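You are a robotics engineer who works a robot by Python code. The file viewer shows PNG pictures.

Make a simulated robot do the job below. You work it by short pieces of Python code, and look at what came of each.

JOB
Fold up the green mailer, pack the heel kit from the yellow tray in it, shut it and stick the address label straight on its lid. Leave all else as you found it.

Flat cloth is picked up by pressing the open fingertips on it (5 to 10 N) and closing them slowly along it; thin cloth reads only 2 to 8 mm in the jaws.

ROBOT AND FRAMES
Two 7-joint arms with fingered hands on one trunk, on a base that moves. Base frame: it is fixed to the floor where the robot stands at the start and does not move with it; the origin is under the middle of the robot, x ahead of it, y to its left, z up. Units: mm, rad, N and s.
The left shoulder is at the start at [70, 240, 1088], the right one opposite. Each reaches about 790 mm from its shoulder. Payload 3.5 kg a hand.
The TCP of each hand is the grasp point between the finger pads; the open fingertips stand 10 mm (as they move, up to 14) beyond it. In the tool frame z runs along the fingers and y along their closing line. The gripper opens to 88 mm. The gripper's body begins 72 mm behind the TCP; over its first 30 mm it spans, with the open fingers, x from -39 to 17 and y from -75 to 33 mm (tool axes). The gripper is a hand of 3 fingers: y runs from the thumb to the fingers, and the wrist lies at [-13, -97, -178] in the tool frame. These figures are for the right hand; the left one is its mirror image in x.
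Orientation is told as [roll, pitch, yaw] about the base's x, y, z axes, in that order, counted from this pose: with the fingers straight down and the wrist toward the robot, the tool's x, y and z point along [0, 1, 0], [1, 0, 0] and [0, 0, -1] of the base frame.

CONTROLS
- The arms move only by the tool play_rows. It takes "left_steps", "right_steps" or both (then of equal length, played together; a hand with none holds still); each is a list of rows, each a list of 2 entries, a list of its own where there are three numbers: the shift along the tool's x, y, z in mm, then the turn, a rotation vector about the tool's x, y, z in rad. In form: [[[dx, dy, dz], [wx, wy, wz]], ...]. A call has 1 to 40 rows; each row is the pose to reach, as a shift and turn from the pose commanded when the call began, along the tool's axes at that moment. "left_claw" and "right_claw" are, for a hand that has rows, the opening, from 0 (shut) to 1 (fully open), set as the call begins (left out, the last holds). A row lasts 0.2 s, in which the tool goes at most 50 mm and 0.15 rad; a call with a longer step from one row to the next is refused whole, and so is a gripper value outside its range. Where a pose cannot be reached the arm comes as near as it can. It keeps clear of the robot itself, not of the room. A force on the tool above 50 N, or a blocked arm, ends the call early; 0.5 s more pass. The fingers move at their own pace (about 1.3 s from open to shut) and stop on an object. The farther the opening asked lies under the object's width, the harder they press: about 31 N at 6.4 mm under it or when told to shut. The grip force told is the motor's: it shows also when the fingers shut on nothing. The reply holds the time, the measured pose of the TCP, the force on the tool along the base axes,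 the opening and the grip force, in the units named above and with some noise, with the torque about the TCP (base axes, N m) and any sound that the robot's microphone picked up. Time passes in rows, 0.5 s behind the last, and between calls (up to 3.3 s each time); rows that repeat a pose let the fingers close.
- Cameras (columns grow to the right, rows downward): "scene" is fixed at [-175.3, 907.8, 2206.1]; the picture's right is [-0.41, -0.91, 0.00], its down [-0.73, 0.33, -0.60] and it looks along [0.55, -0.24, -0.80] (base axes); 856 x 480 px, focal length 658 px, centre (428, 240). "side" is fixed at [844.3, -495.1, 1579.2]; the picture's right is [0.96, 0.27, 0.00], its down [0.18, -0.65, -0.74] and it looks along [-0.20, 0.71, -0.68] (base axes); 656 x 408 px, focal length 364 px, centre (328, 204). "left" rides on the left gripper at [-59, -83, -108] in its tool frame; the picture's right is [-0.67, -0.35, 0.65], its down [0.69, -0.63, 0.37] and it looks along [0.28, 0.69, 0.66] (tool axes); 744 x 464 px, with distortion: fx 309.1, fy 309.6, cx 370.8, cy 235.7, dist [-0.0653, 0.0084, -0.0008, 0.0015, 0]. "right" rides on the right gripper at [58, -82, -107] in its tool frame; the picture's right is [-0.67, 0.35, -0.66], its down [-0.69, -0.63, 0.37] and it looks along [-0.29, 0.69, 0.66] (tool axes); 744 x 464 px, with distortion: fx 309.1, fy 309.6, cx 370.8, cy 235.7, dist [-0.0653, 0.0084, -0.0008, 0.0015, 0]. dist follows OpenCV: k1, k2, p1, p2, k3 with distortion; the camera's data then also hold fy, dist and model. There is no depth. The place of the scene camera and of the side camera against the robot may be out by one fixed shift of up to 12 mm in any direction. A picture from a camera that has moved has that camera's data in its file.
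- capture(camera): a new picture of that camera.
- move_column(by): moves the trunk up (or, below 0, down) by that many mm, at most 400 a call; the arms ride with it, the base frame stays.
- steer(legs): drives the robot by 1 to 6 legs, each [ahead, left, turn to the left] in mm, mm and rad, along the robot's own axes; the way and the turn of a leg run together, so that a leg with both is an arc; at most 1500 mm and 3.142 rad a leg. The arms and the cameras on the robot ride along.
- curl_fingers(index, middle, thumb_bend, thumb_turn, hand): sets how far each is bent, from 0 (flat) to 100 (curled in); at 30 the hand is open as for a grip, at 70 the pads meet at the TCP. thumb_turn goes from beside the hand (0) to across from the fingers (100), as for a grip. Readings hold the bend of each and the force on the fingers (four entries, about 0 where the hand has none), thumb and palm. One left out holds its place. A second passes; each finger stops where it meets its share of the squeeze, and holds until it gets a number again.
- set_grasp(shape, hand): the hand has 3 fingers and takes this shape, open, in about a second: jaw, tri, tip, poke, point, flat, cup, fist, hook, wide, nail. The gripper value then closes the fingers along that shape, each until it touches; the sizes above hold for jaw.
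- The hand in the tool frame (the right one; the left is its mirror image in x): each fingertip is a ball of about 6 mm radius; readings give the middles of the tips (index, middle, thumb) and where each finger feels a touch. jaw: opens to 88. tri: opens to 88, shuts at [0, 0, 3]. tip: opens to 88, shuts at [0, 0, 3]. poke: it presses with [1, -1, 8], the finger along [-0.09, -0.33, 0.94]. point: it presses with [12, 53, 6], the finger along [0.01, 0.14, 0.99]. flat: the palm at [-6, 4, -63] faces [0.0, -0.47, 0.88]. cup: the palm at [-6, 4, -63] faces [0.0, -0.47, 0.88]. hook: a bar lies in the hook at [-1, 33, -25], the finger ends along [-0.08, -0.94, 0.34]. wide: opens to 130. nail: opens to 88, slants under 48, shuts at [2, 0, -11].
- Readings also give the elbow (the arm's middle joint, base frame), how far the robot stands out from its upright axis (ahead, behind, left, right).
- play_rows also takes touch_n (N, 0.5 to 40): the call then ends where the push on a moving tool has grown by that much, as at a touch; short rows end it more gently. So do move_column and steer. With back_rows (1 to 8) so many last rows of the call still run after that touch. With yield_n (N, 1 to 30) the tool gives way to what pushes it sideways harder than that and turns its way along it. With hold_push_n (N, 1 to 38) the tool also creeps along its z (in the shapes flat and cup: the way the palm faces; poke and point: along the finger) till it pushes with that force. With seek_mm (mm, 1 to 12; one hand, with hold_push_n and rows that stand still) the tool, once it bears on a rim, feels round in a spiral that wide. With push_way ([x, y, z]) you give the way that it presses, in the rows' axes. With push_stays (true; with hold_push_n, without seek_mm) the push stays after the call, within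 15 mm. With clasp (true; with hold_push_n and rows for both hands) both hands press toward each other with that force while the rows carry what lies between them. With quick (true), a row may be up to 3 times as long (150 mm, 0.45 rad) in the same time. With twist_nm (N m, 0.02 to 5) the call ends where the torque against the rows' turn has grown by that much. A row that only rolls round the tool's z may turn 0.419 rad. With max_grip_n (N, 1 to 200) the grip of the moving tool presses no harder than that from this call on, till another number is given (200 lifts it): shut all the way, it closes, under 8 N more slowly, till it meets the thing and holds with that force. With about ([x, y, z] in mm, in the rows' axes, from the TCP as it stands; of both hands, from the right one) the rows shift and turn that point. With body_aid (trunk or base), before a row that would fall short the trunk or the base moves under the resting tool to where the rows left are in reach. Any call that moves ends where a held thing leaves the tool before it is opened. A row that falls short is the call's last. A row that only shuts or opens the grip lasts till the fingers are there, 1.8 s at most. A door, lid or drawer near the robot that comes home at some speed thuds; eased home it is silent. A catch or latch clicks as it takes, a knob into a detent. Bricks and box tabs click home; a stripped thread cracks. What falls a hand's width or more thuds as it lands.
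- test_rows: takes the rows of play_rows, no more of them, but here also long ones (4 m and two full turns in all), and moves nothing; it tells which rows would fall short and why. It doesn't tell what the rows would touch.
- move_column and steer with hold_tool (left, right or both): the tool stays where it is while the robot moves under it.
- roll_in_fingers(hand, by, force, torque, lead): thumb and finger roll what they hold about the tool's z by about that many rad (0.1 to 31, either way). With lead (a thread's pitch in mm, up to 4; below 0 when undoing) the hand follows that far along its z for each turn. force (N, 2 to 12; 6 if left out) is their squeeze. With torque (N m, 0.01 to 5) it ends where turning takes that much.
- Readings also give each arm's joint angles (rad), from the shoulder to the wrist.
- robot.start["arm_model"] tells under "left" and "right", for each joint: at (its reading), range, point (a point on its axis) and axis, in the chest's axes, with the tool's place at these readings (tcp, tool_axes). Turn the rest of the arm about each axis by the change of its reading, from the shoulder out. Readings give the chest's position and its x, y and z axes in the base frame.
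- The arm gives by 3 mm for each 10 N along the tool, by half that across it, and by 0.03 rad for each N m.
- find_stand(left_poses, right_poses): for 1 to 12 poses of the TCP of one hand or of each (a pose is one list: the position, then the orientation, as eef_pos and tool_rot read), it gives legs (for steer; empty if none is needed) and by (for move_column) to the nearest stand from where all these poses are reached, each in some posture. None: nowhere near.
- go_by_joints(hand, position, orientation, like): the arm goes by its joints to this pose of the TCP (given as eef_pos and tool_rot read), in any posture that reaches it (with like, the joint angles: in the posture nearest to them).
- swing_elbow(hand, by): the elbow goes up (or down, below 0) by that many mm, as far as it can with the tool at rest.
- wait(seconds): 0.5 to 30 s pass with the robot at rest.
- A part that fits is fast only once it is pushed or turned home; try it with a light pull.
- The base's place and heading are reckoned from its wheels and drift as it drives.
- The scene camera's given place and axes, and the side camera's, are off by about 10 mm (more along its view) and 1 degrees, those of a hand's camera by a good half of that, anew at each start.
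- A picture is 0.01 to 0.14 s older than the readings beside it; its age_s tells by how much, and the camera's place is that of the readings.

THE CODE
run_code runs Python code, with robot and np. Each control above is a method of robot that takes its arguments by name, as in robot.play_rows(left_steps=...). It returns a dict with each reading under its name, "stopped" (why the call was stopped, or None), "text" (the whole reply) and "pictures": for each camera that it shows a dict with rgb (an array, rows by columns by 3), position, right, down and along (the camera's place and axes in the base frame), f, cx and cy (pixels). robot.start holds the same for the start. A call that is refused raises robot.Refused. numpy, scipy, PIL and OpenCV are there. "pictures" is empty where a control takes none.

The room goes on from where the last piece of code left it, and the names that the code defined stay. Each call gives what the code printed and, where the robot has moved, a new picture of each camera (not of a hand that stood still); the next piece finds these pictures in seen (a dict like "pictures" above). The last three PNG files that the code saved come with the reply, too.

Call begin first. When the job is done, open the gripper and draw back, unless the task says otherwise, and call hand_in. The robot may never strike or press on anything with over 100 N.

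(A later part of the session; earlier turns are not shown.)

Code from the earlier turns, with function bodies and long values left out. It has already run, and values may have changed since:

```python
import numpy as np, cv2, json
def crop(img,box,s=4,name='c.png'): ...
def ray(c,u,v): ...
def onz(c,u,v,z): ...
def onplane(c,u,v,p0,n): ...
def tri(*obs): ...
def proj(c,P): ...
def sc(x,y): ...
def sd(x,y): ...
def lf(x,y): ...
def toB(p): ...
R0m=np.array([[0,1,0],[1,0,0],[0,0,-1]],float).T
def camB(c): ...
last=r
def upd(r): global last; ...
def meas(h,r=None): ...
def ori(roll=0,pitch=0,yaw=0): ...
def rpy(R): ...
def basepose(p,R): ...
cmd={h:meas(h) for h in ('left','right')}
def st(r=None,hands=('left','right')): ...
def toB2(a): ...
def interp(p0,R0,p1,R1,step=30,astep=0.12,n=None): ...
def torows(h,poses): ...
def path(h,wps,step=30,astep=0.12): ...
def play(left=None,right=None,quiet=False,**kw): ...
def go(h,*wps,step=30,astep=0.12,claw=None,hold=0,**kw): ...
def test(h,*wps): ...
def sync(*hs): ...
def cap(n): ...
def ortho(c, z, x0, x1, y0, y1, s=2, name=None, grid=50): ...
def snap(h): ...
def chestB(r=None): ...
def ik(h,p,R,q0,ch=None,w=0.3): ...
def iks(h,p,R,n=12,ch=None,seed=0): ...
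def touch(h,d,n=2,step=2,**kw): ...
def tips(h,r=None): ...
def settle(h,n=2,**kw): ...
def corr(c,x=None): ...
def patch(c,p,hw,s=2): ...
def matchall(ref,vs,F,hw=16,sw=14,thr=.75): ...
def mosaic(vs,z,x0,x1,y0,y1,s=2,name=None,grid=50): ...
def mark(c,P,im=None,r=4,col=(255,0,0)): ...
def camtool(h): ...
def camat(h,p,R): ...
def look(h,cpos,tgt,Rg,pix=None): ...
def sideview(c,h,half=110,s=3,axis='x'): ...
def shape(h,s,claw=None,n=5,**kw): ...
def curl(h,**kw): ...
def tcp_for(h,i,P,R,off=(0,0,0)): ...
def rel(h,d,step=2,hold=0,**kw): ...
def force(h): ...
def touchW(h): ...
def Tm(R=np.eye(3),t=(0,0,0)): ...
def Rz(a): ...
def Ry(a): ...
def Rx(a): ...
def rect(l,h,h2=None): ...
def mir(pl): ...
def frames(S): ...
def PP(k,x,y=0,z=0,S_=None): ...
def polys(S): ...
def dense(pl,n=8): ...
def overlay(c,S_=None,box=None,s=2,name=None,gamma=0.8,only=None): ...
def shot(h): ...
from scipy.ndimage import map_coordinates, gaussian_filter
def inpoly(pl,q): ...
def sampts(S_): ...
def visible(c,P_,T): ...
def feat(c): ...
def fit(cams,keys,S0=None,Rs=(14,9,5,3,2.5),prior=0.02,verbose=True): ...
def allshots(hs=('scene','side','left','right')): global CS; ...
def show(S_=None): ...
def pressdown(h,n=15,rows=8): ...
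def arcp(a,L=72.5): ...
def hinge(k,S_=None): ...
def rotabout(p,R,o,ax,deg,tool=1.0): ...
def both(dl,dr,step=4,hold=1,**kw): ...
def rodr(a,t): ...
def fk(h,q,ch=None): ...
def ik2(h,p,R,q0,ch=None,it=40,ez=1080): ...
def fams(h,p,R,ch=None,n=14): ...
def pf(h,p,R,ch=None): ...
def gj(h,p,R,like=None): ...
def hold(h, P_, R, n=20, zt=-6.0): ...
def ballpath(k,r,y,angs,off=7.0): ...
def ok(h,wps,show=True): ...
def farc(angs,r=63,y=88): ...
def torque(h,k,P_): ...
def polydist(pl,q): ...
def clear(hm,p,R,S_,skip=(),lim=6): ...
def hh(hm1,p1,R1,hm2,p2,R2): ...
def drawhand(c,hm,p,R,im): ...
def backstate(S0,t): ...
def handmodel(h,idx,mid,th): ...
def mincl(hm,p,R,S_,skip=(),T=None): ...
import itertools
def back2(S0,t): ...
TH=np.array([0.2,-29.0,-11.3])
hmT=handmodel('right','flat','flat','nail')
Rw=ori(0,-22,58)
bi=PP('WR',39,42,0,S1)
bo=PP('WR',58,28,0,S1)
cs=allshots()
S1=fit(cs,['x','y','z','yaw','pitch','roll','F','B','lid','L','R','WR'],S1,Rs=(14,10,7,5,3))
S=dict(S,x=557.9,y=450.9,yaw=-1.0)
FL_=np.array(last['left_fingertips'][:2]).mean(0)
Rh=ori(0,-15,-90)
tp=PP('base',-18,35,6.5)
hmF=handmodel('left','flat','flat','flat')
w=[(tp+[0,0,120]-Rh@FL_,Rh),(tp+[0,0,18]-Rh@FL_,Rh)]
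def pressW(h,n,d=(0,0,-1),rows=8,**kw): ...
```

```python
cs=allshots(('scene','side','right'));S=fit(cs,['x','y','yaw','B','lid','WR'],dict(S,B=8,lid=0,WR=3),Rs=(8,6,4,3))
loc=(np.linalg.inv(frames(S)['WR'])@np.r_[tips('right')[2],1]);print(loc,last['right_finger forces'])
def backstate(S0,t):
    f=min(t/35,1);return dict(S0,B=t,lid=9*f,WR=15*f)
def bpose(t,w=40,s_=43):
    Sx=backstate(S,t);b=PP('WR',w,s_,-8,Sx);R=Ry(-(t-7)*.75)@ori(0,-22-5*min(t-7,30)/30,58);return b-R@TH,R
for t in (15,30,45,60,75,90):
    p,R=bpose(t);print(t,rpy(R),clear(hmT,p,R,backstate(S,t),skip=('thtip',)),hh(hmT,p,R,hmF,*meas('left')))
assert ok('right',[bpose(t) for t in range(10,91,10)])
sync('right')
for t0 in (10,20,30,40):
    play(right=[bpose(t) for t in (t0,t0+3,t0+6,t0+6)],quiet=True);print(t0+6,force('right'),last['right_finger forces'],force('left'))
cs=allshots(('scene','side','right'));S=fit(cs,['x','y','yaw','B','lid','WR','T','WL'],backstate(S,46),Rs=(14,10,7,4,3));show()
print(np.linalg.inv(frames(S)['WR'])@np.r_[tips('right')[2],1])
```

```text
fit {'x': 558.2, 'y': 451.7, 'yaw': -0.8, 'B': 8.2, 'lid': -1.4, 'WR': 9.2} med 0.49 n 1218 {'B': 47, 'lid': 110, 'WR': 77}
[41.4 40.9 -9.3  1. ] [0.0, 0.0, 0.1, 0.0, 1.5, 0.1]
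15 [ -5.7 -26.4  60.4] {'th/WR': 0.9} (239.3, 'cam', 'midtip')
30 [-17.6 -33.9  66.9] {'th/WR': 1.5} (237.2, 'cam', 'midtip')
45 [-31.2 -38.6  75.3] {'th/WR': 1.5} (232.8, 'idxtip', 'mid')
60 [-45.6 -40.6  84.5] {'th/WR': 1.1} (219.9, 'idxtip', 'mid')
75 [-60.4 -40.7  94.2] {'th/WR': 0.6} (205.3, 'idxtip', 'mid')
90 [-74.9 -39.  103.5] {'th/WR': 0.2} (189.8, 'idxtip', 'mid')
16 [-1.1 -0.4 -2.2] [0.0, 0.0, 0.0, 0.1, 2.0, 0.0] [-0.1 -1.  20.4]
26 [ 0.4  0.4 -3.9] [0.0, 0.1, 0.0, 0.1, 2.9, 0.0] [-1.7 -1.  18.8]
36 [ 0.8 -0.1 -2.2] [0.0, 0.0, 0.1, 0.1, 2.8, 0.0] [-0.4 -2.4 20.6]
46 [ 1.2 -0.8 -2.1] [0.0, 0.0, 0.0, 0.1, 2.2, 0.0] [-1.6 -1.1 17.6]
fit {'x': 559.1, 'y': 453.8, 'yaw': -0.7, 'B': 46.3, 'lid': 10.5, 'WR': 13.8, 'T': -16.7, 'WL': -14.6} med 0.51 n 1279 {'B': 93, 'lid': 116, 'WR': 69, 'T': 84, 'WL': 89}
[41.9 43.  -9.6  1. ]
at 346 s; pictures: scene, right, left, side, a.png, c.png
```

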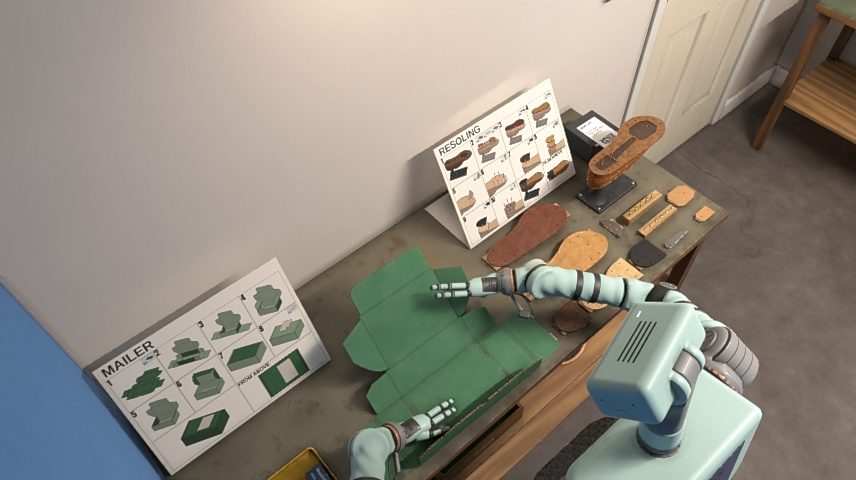

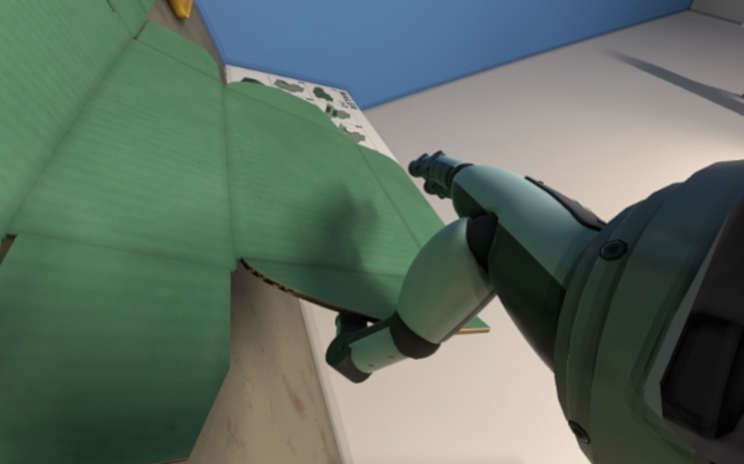

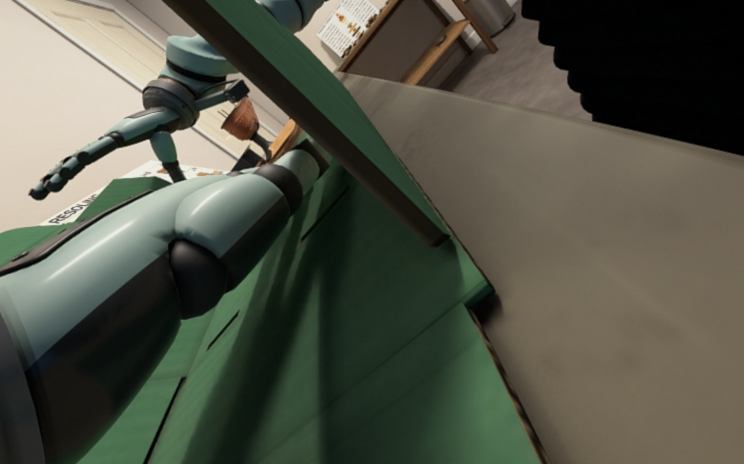

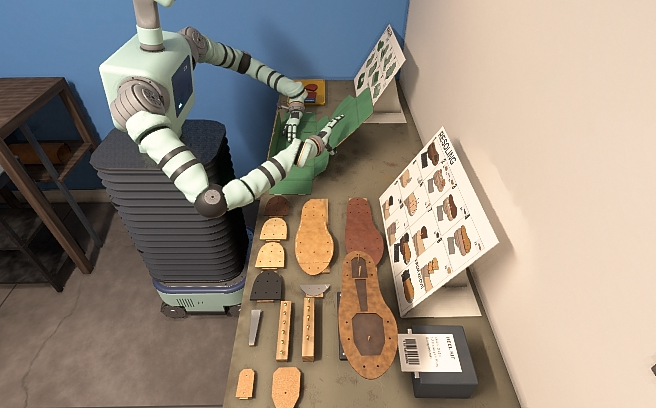

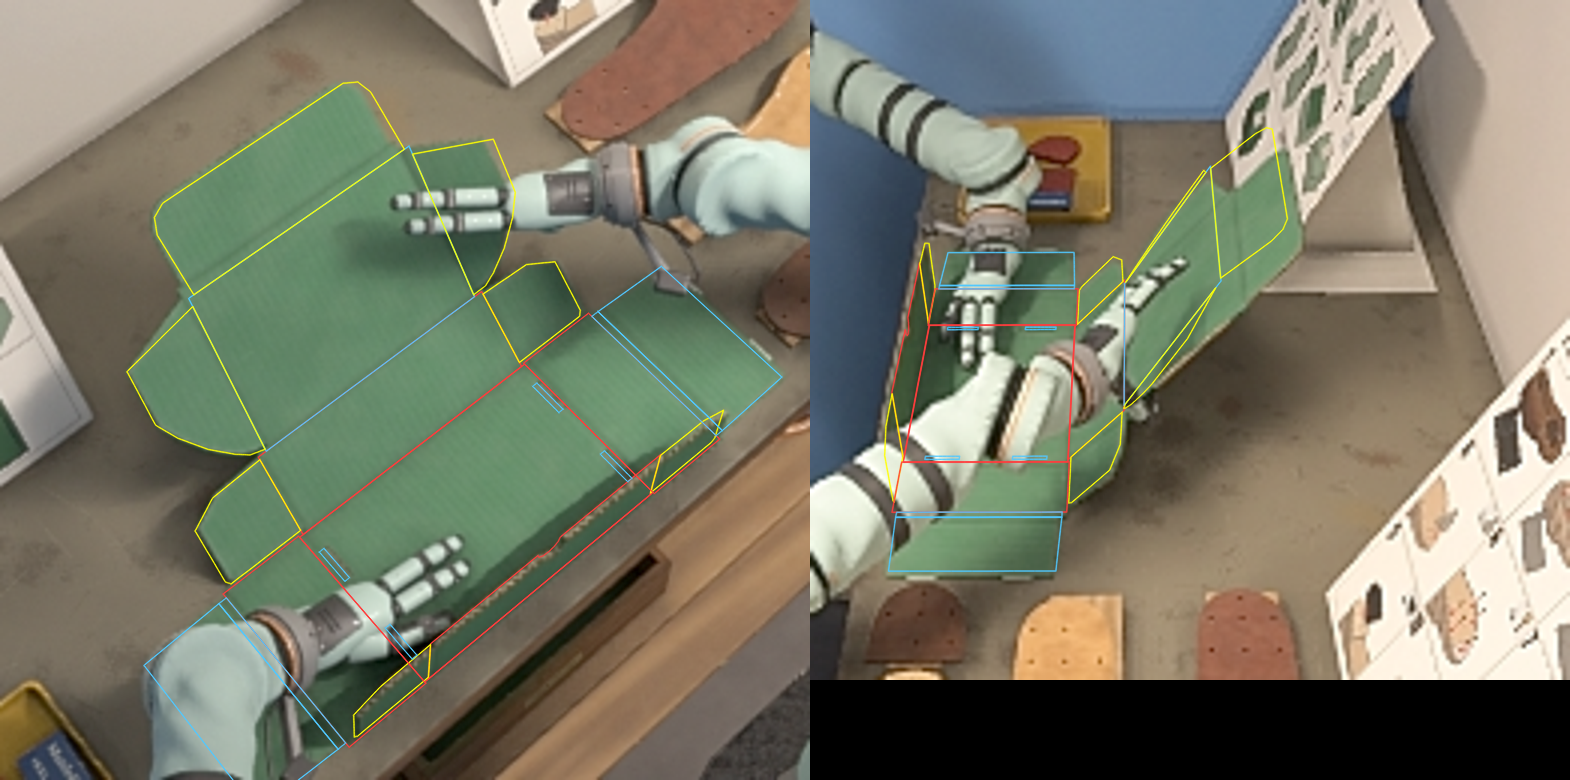

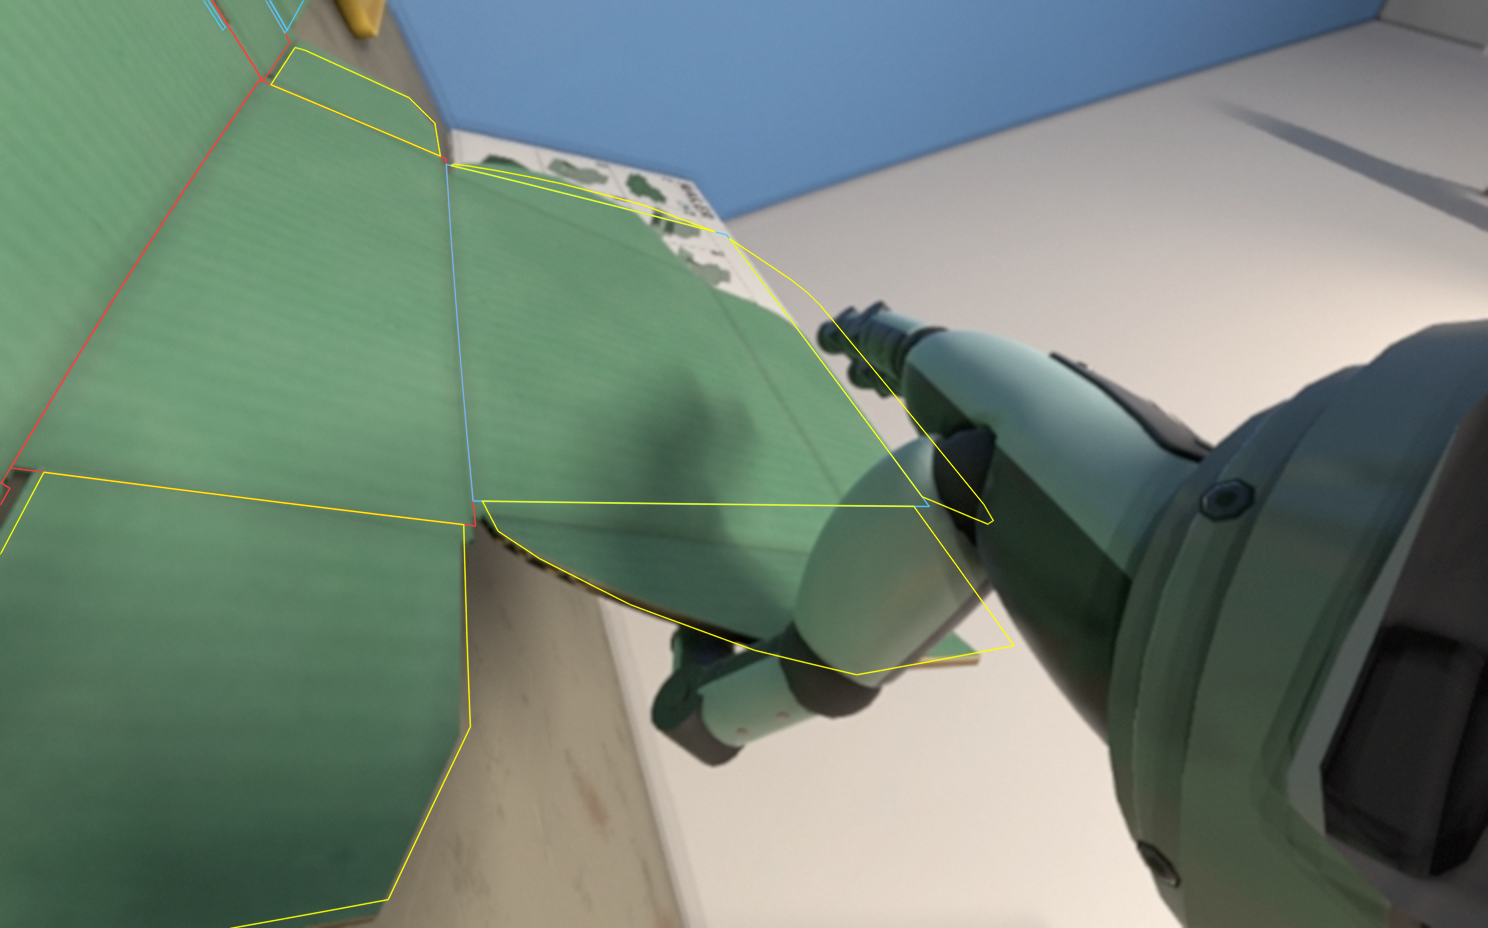

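```python
S=fit(cs,['x','y','yaw','B','lid','WR'],dict(S,lid=3,WR=20,T=0,WL=0),Rs=(8,6,4,3))
print(np.linalg.inv(frames(S)['WR'])@np.r_[tips('right')[2],1])
def backstate(S0,t): return dict(S0,B=t,lid=4+4*np.clip((t-45)/60,0,1),WR=21)
for t in (100,115,128):
    best=[]
    for rot,pit,yw in itertools.product((60,70,80,90,100),(-15,-25,-35,-45),(45,58,70,85)):
        Sx=backstate(S,t);b=PP('WR',40,43,-8,Sx);R=Ry(-rot)@ori(0,pit,yw);p=b-R@TH
        T=frames(Sx);c1=mincl(hmT,p,R,Sx,skip=('thtip','th'),T=T);c2=mincl((hmT[0][hmT[1]=='th'],hmT[1][hmT[1]=='th']),p,R,Sx,T=T)
        best.append((round(min(c1,c2+5),1),round(c1,1),round(c2,1),rot,pit,yw))
    best.sort(key=lambda b:-b[0]);print(t,[tuple(map(float,b)) for b in best[:5]])
```

```text
fit {'x': 558.5, 'y': 452.8, 'yaw': -0.9, 'B': 43.5, 'lid': 4.3, 'WR': 26.1} med 0.48 n 1344 {'B': 92, 'lid': 133, 'WR': 101}
[41.7 43.3 -9.1  1. ]
100 [(11.2, 11.2, 6.5, 100.0, -45.0, 85.0), (9.0, 9.0, 6.0, 90.0, -45.0, 85.0), (9.0, 10.5, 4.0, 100.0, -35.0, 85.0), (8.0, 8.0, 5.1, 70.0, -45.0, 70.0), (7.8, 7.8, 3.2, 90.0, -35.0, 85.0)]
115 [(5.2, 5.2, 5.4, 90.0, -45.0, 85.0), (2.6, 2.6, 5.1, 80.0, -45.0, 85.0), (2.6, 2.6, 2.1, 90.0, -35.0, 85.0), (2.1, 2.1, -1.2, 90.0, -25.0, 85.0), (1.3, 3.9, -3.7, 90.0, -15.0, 85.0)]
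128 [(-2.1, -2.1, 4.7, 80.0, -45.0, 85.0), (-4.0, -4.0, -6.2, 90.0, -15.0, 85.0), (-4.3, -4.3, -0.3, 80.0, -35.0, 85.0), (-6.1, -6.1, -3.3, 90.0, -25.0, 85.0), (-6.4, -6.4, -8.4, 80.0, -15.0, 85.0)]
at 346 s; pictures: none, as the robot has not moved
```

```python
def backstate(S0,t): return dict(S0,B=t,lid=4+4*np.clip((t-45)/60,0,1),WR=26)
def bpose(t,w=40.5,s_=43.5,Sx=None):
    Sx=Sx or backstate(S,t);b=PP('WR',w,s_,-8.5,Sx);R=Ry(-(t-5)*.78)@ori(0,-27-8*np.clip((t-44)/50,0,1),58+14*np.clip((t-44)/50,0,1));return b-R@TH,R
for t in (45,60,75,95):
    p,R=bpose(t);print(t,p,rpy(R),clear(hmT,p,R,backstate(S,t),skip=('thtip',)))
print(cmd['right'][0],rpy(cmd['right'][1]))
assert ok('right',[bpose(t) for t in range(45,96,10)])
for t0 in (47,59,71,83):
    play(right=[bpose(t) for t in (t0,t0+3,t0+6,t0+9,t0+9)],quiet=True);print(t0+9,force('right'),last['right_finger forces'],force('left'))
    assert last['right_finger forces'][4]>.8
cs=allshots(('scene','side','right'));S=fit(cs,['x','y','yaw','B','lid','WR'],backstate(S,92),Rs=(14,10,7,4,3))
# ease back: all creases unload together
Sa=dict(S);Sb=dict(S,B=S['B']-40,lid=-2,WR=-3)
ps=[]
for u in np.linspace(0,1,15)[1:]:
    Sx={k:Sa[k]+(Sb[k]-Sa[k])*u for k in Sa};ps.append(bpose(Sx['B']+6*u,Sx=Sx))
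play(right=ps+ps[-1:],quiet=True);print(force('right'),last['right_finger forces'])
cs=allshots(('scene','side','right'));S=fit(cs,['x','y','yaw','B','lid','WR'],dict(Sb,B=Sb['B']+3,WR=0,lid=0),Rs=(14,10,7,4,3));show()
```

```text
45 [715.7 330.9 904.9] [-34.7 -39.3  77.8] {'th/WR': 4.0}
60 [683.9 332.3 922.6] [-51.4 -39.4  93.1] {'th/WR': 4.0}
75 [648.7 333.5 931.1] [-66.8 -35.5 106.9] {'th/WR': 4.1}
95 [601.1 334.9 927.2] [-82.9 -25.6 120.2] {'th/WR': 4.3}
[716.9 329.5 902.6] [-32.1 -38.8  75.9]
56 [ 2.5 -0.4 -0.6] [0.0, 0.1, 0.1, 0.0, 2.5, 0.0] [-1.9 -0.5 18.3]
68 [ 2.  -0.7 -0.3] [0.1, 0.0, 0.0, 0.0, 2.4, 0.1] [-1.2  0.4 17.3]
80 [ 1.  -0.7 -1.3] [0.1, 0.0, 0.0, 0.0, 2.1, 0.0] [-2.  -0.  18.2]
92 [ 1.2 -0.5 -0.1] [0.0, 0.1, 0.1, 0.0, 1.9, 0.0] [-1.3 -1.9 18.3]
fit {'x': 558.7, 'y': 453.6, 'yaw': -0.7, 'B': 87.3, 'lid': 9.1, 'WR': 34.2} med 0.48 n 1198 {'B': 193, 'lid': 113, 'WR': 85}
[ 0.1 -0.4  0.1] [0.0, 0.1, 0.0, 0.1, 0.1, 0.0]
fit {'x': 559.0, 'y': 453.5, 'yaw': -0.6, 'B': 48.1, 'lid': 3.3, 'WR': 15.9} med 0.51 n 1220 {'B': 69, 'lid': 129, 'WR': 73}
at 356 s; pictures: scene, right, left, side, a.png, c.png
```

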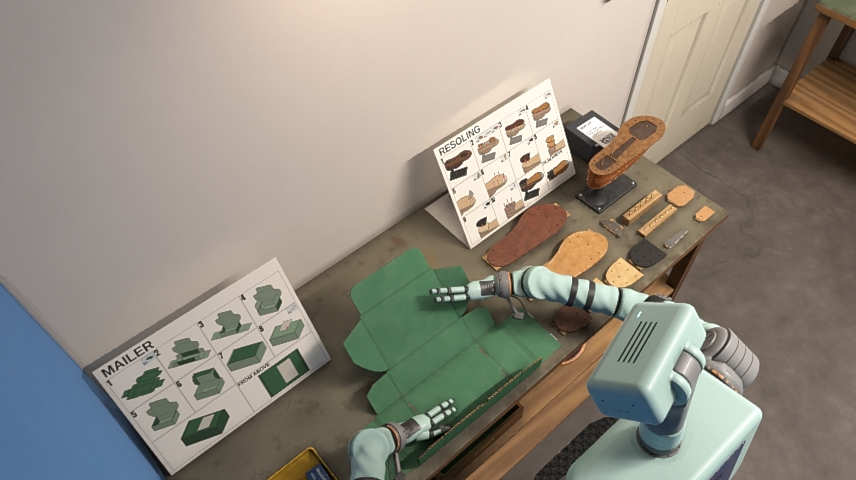

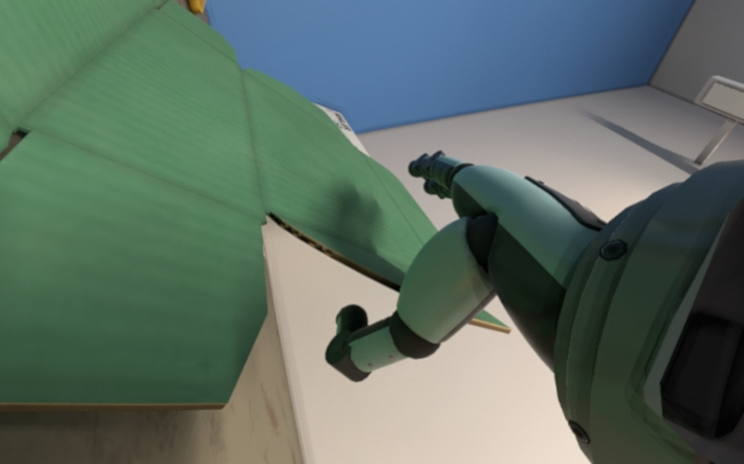

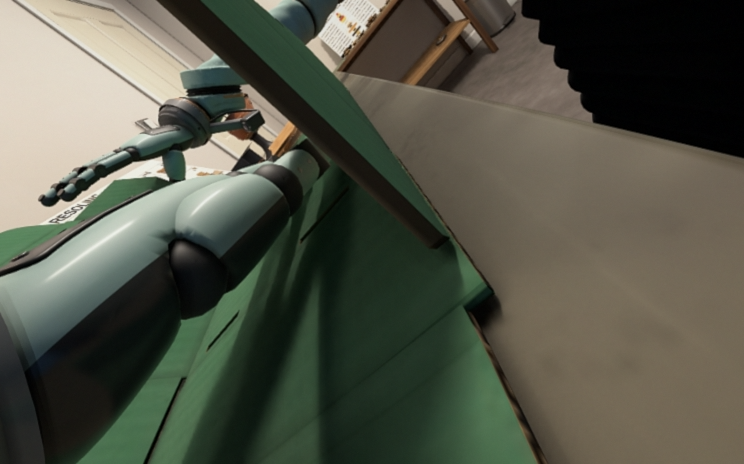

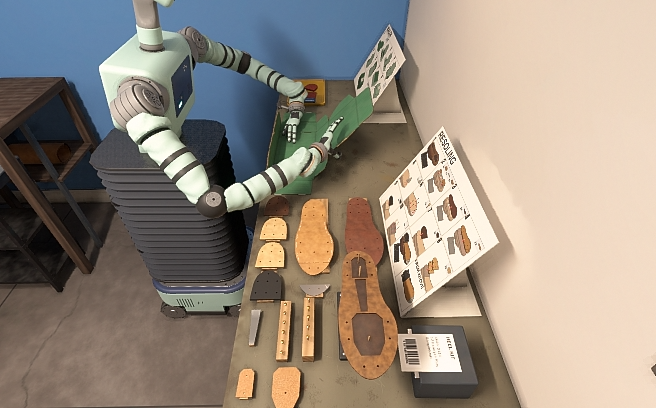

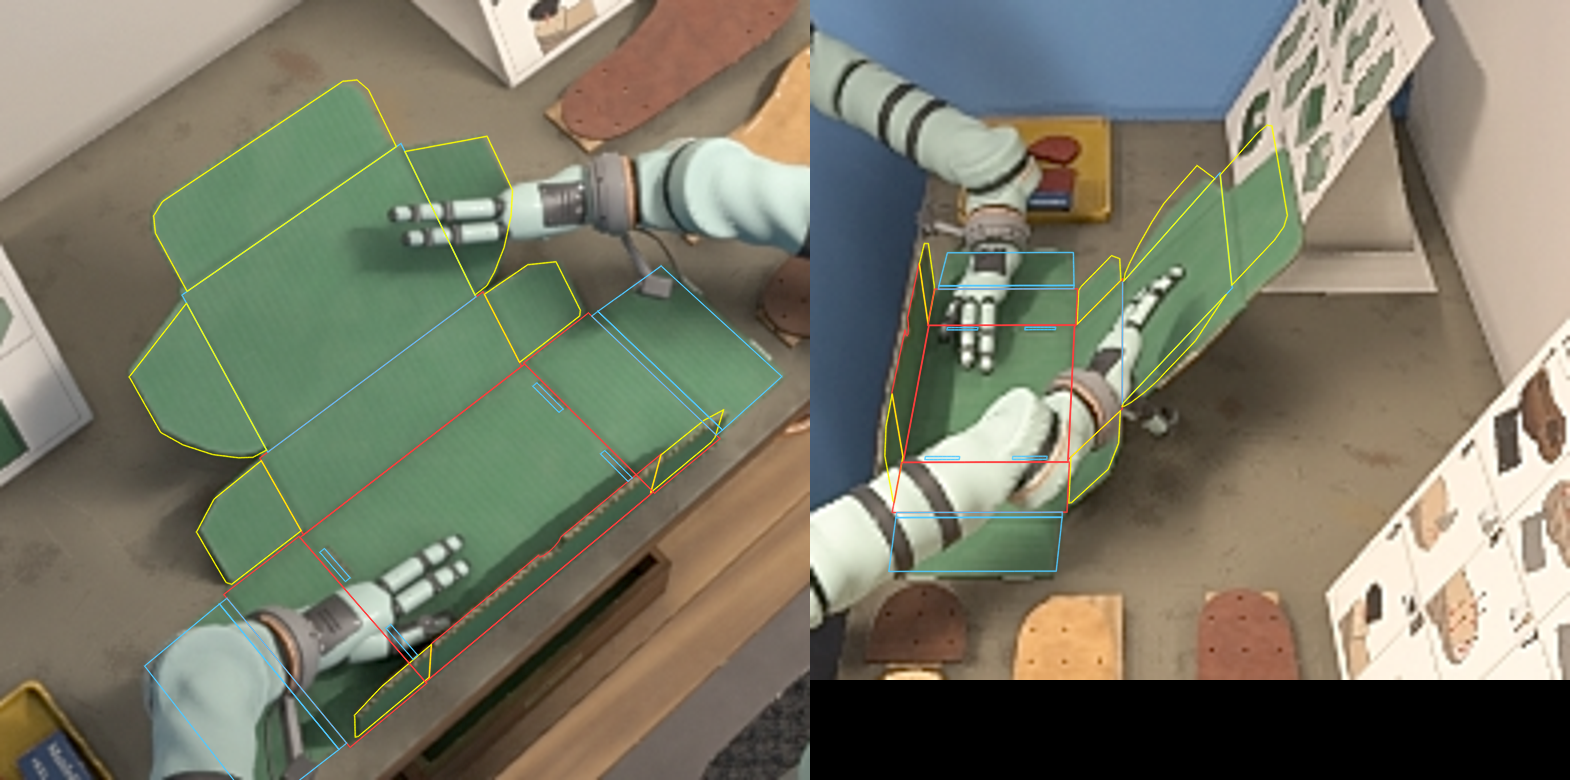

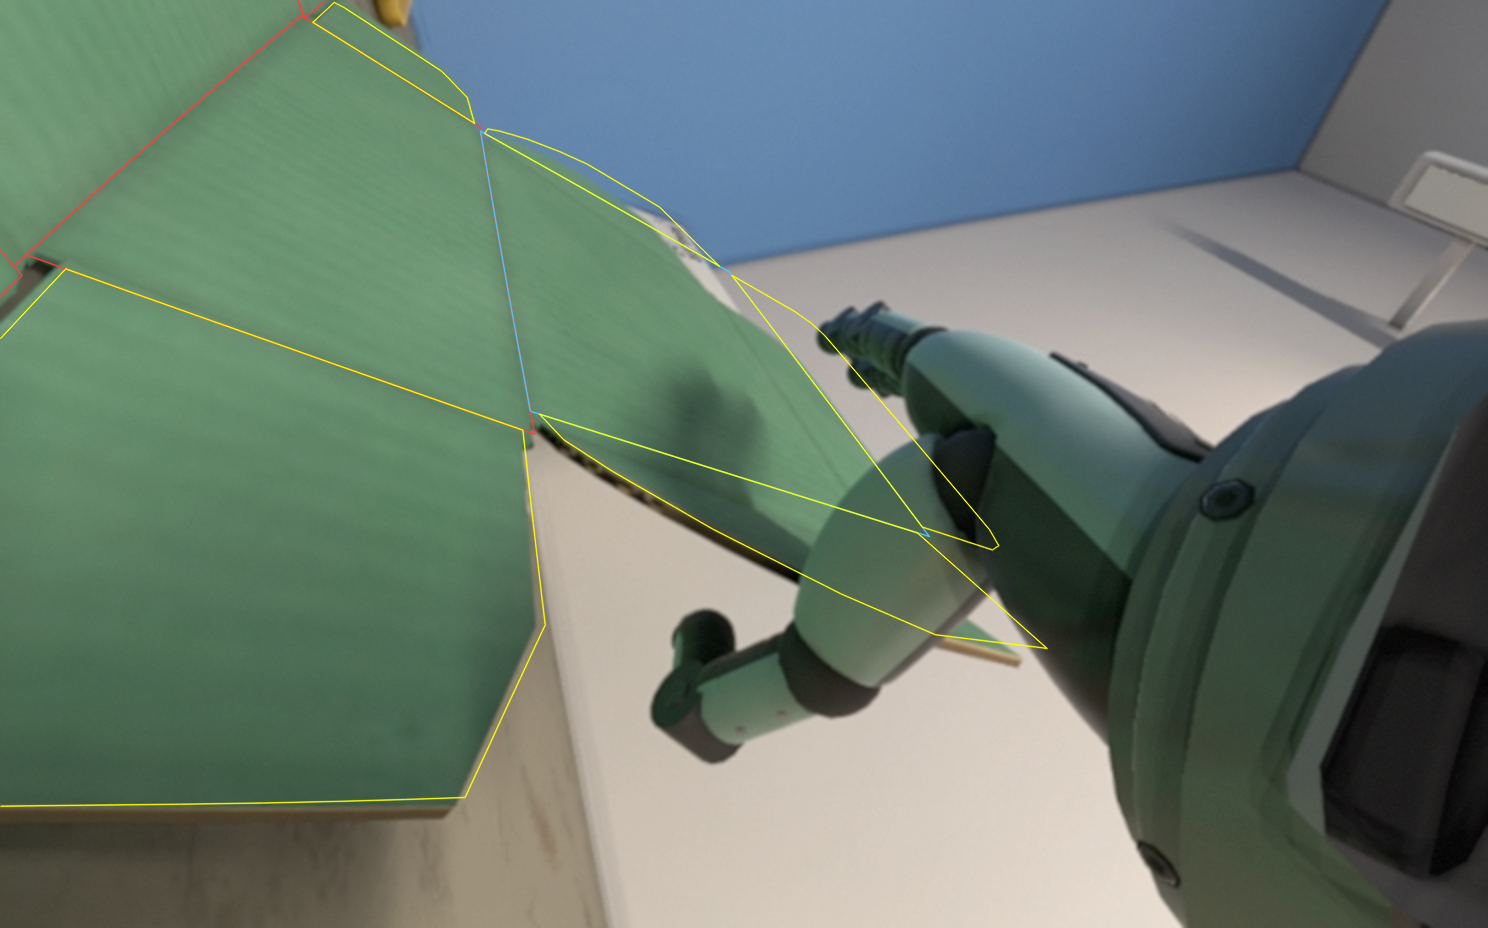

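```python
_fit=fit
def score(cams,S_):
    P_,D_,T=sampts(S_);tot=0
    for c in cams:
        G,Lm=feat(c);H,W=G.shape;rel_=P_-c['position'];z=rel_@c['along']
        okk=visible(c,P_,T)&(z*2>np.linalg.norm(rel_,axis=1));q=proj(c,P_);t=proj(c,P_+D_)-q;t/=np.linalg.norm(t,axis=1)[:,None]+1e-9;n=np.c_[-t[:,1],t[:,0]]
        okk&=(q[:,0]>3)&(q[:,0]<W-4)&(q[:,1]>3)&(q[:,1]<H-4);q=q[okk];n=n[okk];d=np.maximum(1.5,1.5*c['f']/z[okk])[:,None]
        sm=lambda I,o:map_coordinates(I,[(q+n*o)[:,1],(q+n*o)[:,0]],order=1,mode='nearest')
        g1,g2,l1,l2=sm(G,-d),sm(G,d),sm(Lm,-d),sm(Lm,d)
        tot+=(np.abs(g1-g2)+np.minimum(np.abs(l1-l2),.4)*np.minimum(g1,g2)*1.5).sum()
    return tot
def scan(cams,S_,**rng):
    S_=dict(S_)
    for k,r_ in rng.items():
        vals=np.arange(r_[0],r_[1]+.1,r_[2] if len(r_)>2 else 1.5);sc_=[score(cams,dict(S_,**{k:v})) for v in vals];S_[k]=float(vals[int(np.argmax(sc_))])
    print('scan',{k:S_[k] for k in rng});return S_
S=scan(cs,S,lid=(-12,12),WR=(-5,35));S=fit(cs,['x','y','yaw','B','lid','WR'],S,Rs=(4,3,2))
p,R=cmd['right'];go('right',(p+[0,-45,0],R),(p+[-20,-130,40],R),quiet=True,step=20)
shape('right','jaw',0.3);curl('right',middle=95,thumb_bend=28);curl('right',middle=95,thumb_bend=28);print(last['right_fingertips'])
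IT=np.array(last['right_fingertips'][0])
hm2=handmodel('right','j3','curl','open')
def b2state(t): return dict(S,B=t,lid=S['lid']+7*np.clip((t-48)/35,0,1))
def b2pose(t,off=-8,dy=0,lx=17,ly=-108):
    beta=np.interp(t,[45,70,90,110,130],[-32,-22,-12,0,10]);R=Ry(-beta)@Rz(32)@Rx(70)@R0m
    return PP('lid',lx,ly,off,b2state(t))+[0,dy,0]-R@IT,R
for t,off,dy in ((48,-22,-90),(48,-22,-45),(48,-22,0),(48,-8,0),(70,-8,0),(90,-8,0),(110,-8,0),(130,-8,0)):
    p,R=b2pose(t,off,dy);print(t,off,dy,p,clear(hm2,p,R,b2state(t),skip=('idxtip',)),hh(hm2,p,R,hmF,*meas('left')))
pre=[(b2pose(48,-22,-100)[0]+[-15,0,50],b2pose(48)[1]),b2pose(48,-22,-90),b2pose(48,-22,0)]
print(ok('right',pre+[b2pose(t) for t in range(48,131,10)]),last['right_joint angles'])
```

```text
scan {'lid': -3.0, 'WR': 22.0}
fit {'x': 558.5, 'y': 452.5, 'yaw': -0.8, 'B': 47.0, 'lid': -1.3, 'WR': 22.9} med 0.44 n 1259 {'B': 61, 'lid': 121, 'WR': 96}
[[5.6, 18.8, 2.9], [-7.6, -10.4, -40.7], [-5.3, -51.2, 0.2]]
48 -22 -90 [694.3 238.6 857.3] {} (273.0, 'idxtip', 'midtip')
48 -22 -45 [694.3 283.6 857.3] {} (237.4, 'idxtip', 'midtip')
48 -22 0 [694.3 328.6 857.3] {} (205.3, 'idxtip', 'midtip')
48 -8 0 [684.2 328.7 866.9] {} (200.3, 'idxtip', 'midtip')
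70 -8 0 [654.9 329.1 886.3] {} (188.6, 'idxtip', 'midtip')
90 -8 0 [623.5 329.5 892. ] {} (175.2, 'idxtip', 'midtip')
110 -8 0 [592.5 330.  885.8] {'th/WR': 5.5} (161.1, 'idxtip', 'midtip')
130 -8 0 [564.9 330.4 869.6] {'th/WR': 0.2, 'thtip/WR': 2.0} (147.6, 'idxtip', 'midtip')
right hand would fall short: row 2 (row 2: the arm is stretched; short by 10.0 mm and 0.0 rad; another posture of the arm reaches the last pose; with body_aid the robot looks for a place from which the rows are in reach)
False [0.555, 0.829, -0.29, 1.648, 2.21, -0.639, -1.503]
at 363 s; pictures: scene, right, side
```

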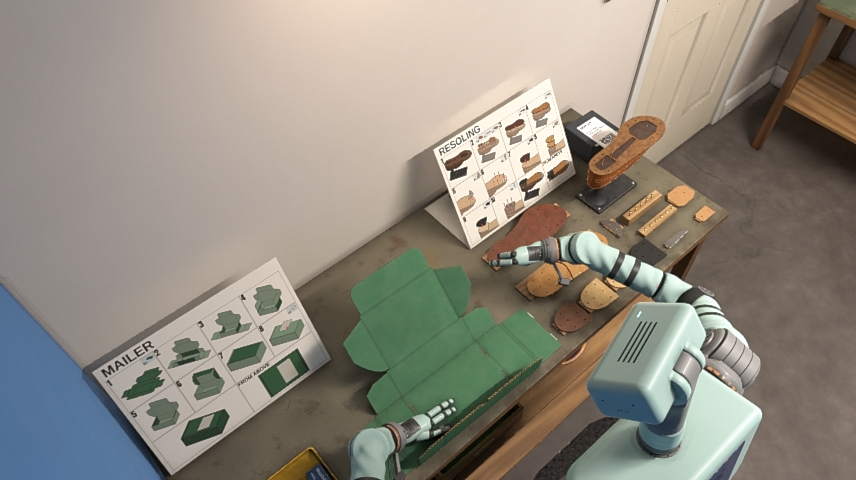

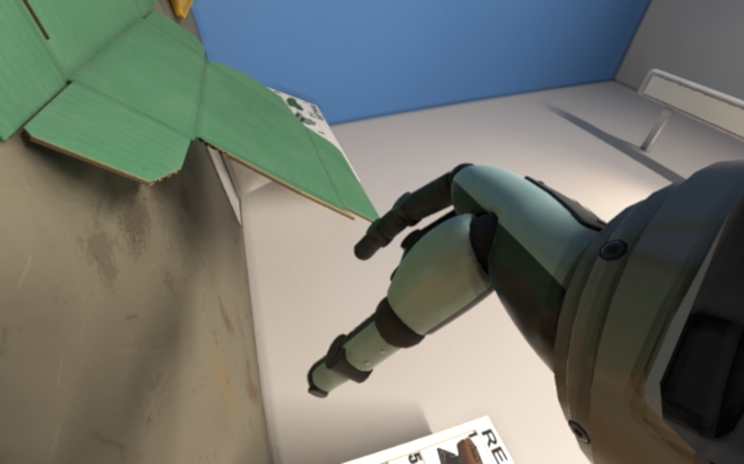

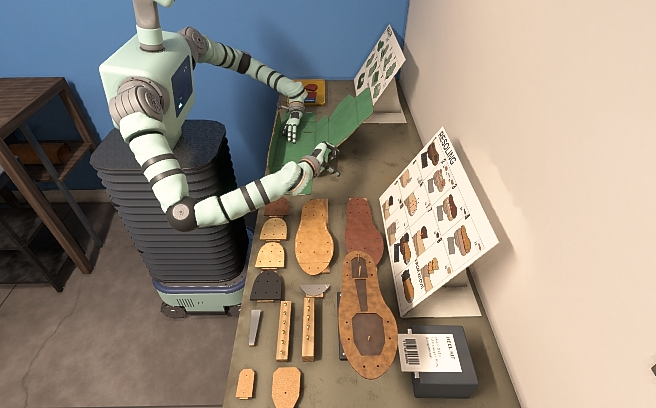

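```python
curl('right',thumb_bend=8);print(last['right_fingertips'])
hm2=handmodel('right','j3','curl','wide')
def b2pose(t,off=-8,dy=0,lx=17,ly=-108):
    beta=np.interp(t,[45,70,90,110,130],[-28,-20,-12,0,10]);gam=np.interp(t,[45,90],[22,32]);R=Ry(-beta)@Rz(gam)@Rx(70)@R0m
    return PP('lid',lx,ly,off,b2state(t))+[0,dy,0]-R@IT,R
for t,off,dy in ((47,-17,-85),(47,-17,-45),(47,-17,0),(47,-8,0),(70,-8,0),(90,-8,0),(110,-8,0),(130,-8,0)):
    p,R=b2pose(t,off,dy);print(t,off,dy,p,clear(hm2,p,R,b2state(t),skip=('idxtip',)))
pre=[(b2pose(47,-17,-100)[0]+[-25,0,50],b2pose(47)[1]),b2pose(47,-17,-85),b2pose(47,-17,0)]
print([mincl(hm2,p,R,S) for p,R in path('right',pre[:1])])
assert ok('right',pre+[b2pose(t) for t in range(48,131,10)])
go('right',pre[0],hold=1);sync('right');go('right',pre[1],step=15,hold=1,quiet=True);sync('right')
go('right',pre[2],step=8,hold=2,touch_n=2.5)
print(np.linalg.inv(frames(S)['lid'])@np.r_[tips('right')[0],1])
```

```text
[[5.6, 18.8, 2.9], [-7.6, -10.4, -40.7], [-5.7, -62.3, -4.9]]
47 -17 -85 [689.6 246.1 859.6] {}
47 -17 -45 [689.6 286.1 859.6] {}
47 -17 0 [689.6 331.1 859.6] {}
47 -8 0 [683.2 331.2 865.9] {}
70 -8 0 [653.9 330.2 886.2] {}
90 -8 0 [623.5 329.5 892. ] {}
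110 -8 0 [592.5 330.  885.8] {}
130 -8 0 [564.9 330.4 869.6] {}
[np.float64(58.12425864560076), np.float64(57.18566226359873), np.float64(56.23303575128891), np.float64(55.27736558561805), np.float64(54.314650800066616), np.float64(53.34168822537772), np.float64(52.355942866181834), np.float64(51.355399016419604), np.float64(50.33840721460074), np.float64(49.314994727794954), np.float64(48.35761594028932), np.float64(47.499161398140984), np.float64(46.765497647621686), np.float64(46.12420454145819), np.float64(45.59859266946956), np.float64(45.190472624923785), np.float64(44.94029870318066), np.float64(44.966816190399236), np.float64(45.38442293151764), np.float64(46.205635985910426)]
t=369.2 stopped=None robotB [110.  397.7  -0.1] out [619.0, 249.0, 540.0, 494.0] trunk [-205.0, 250.0]
  right p [665.3 229.1 908.5] rpy [81.2 25.4 24.9] F [0.2 0.3 0. ] open 68.2 gf 0.1 ff [0.0, 0.0, 0.0, 0.0, 0.0, 0.0] elb [385.7 -25.1 985.2]
  >> right joints allow a turn about the tool's z of: [1.396, -1.047]
t=374.6 stopped=None robotB [110.  397.7  -0.1] out [643.0, 249.0, 541.0, 417.0] trunk [-205.0, 250.0]
  right p [689.  333.3 860.1] rpy [80.9 24.6 24.9] F [ 1.  -0.2  0.1] open 68.2 gf 0.0 ff [0.0, 0.1, 0.0, 0.0, 0.1, 0.1] elb [416.9  53.  958. ]
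  >> right joints allow a turn about the tool's z of: [1.047, -0.698]
[  17.  -105.8  -16.     1. ]
at 375 s; pictures: scene, right, left, side
```

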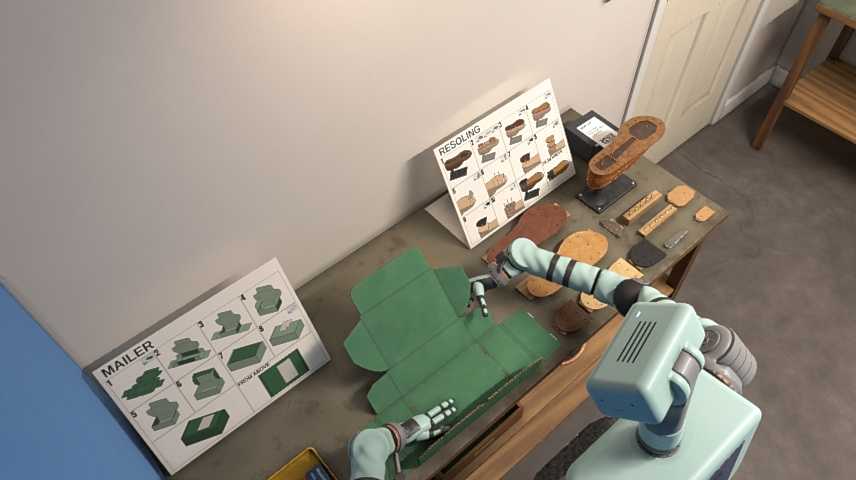

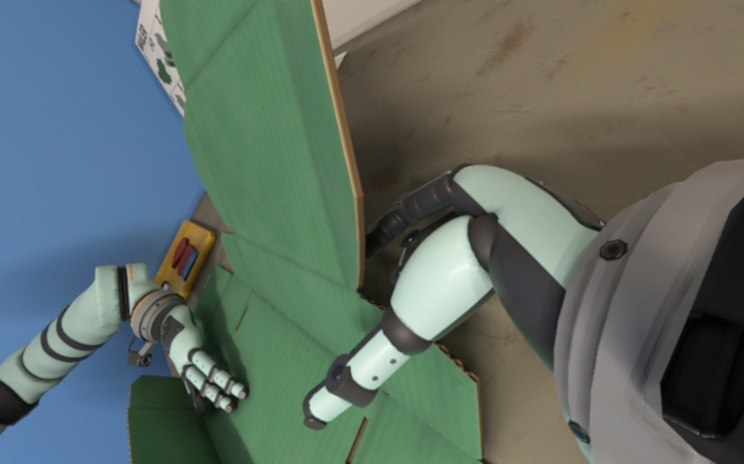

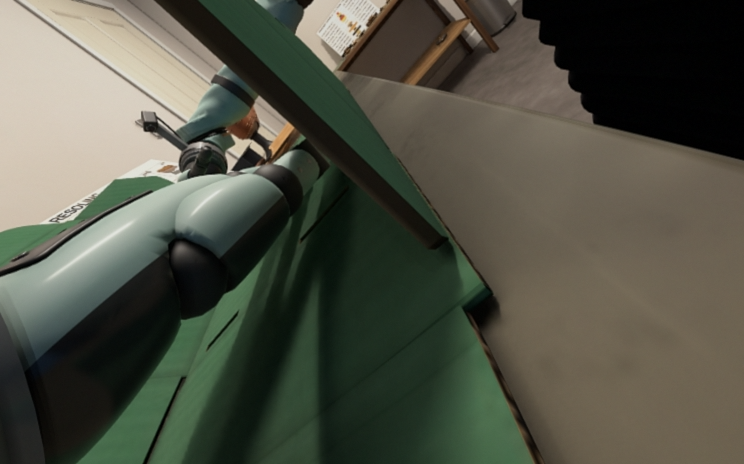

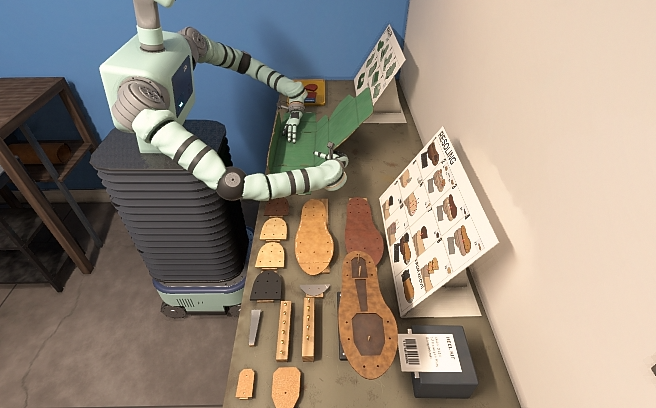

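```python
sync('right')
for t0 in (48,66,84,102):
    play(right=[b2pose(t) for t in np.arange(t0,t0+19,3)]+[b2pose(t0+18)],quiet=True);print(t0+18,force('right'),last['right_finger forces'],force('left'))
    assert last['right_finger forces'][0]>.8 and not last['stopped']
cs=allshots(('scene','side','right'));S1=scan(cs,b2state(119),B=(108,126),lid=(-5,20),WR=(10,35));S1=fit(cs,['x','y','yaw','B','lid','WR'],S1,Rs=(6,4,3));show(S1)
print(np.linalg.inv(frames(S1)['lid'])@np.r_[tips('right')[0],1])
```

```text
66 [ 0.7 -0.3 -0.6] [1.2, 0.0, 0.1, 0.1, 0.0, 0.0] [-0.2 -0.4 18. ]
84 [ 2.  -0.7  0.1] [1.9, 0.0, 0.0, 0.1, 0.0, 0.0] [-0.2 -1.  17.9]
102 [ 2.4 -0.2  0. ] [2.2, 0.0, 0.0, 0.0, 0.0, 0.1] [-1.  -0.4 17.5]
120 [ 2.  -1.9  0.9] [2.7, 0.0, 0.0, 0.1, 0.0, 0.0] [-0.4 -1.3 19.4]
scan {'B': 115.5, 'lid': 4.0, 'WR': 17.5}
fit {'x': 558.5, 'y': 451.1, 'yaw': -1.0, 'B': 116.3, 'lid': 2.3, 'WR': 20.1} med 0.45 n 1375 {'B': 119, 'lid': 173, 'WR': 118}
[  16.4 -106.8   -3.5    1. ]
at 382 s; pictures: scene, right, side, a.png, c.png
```

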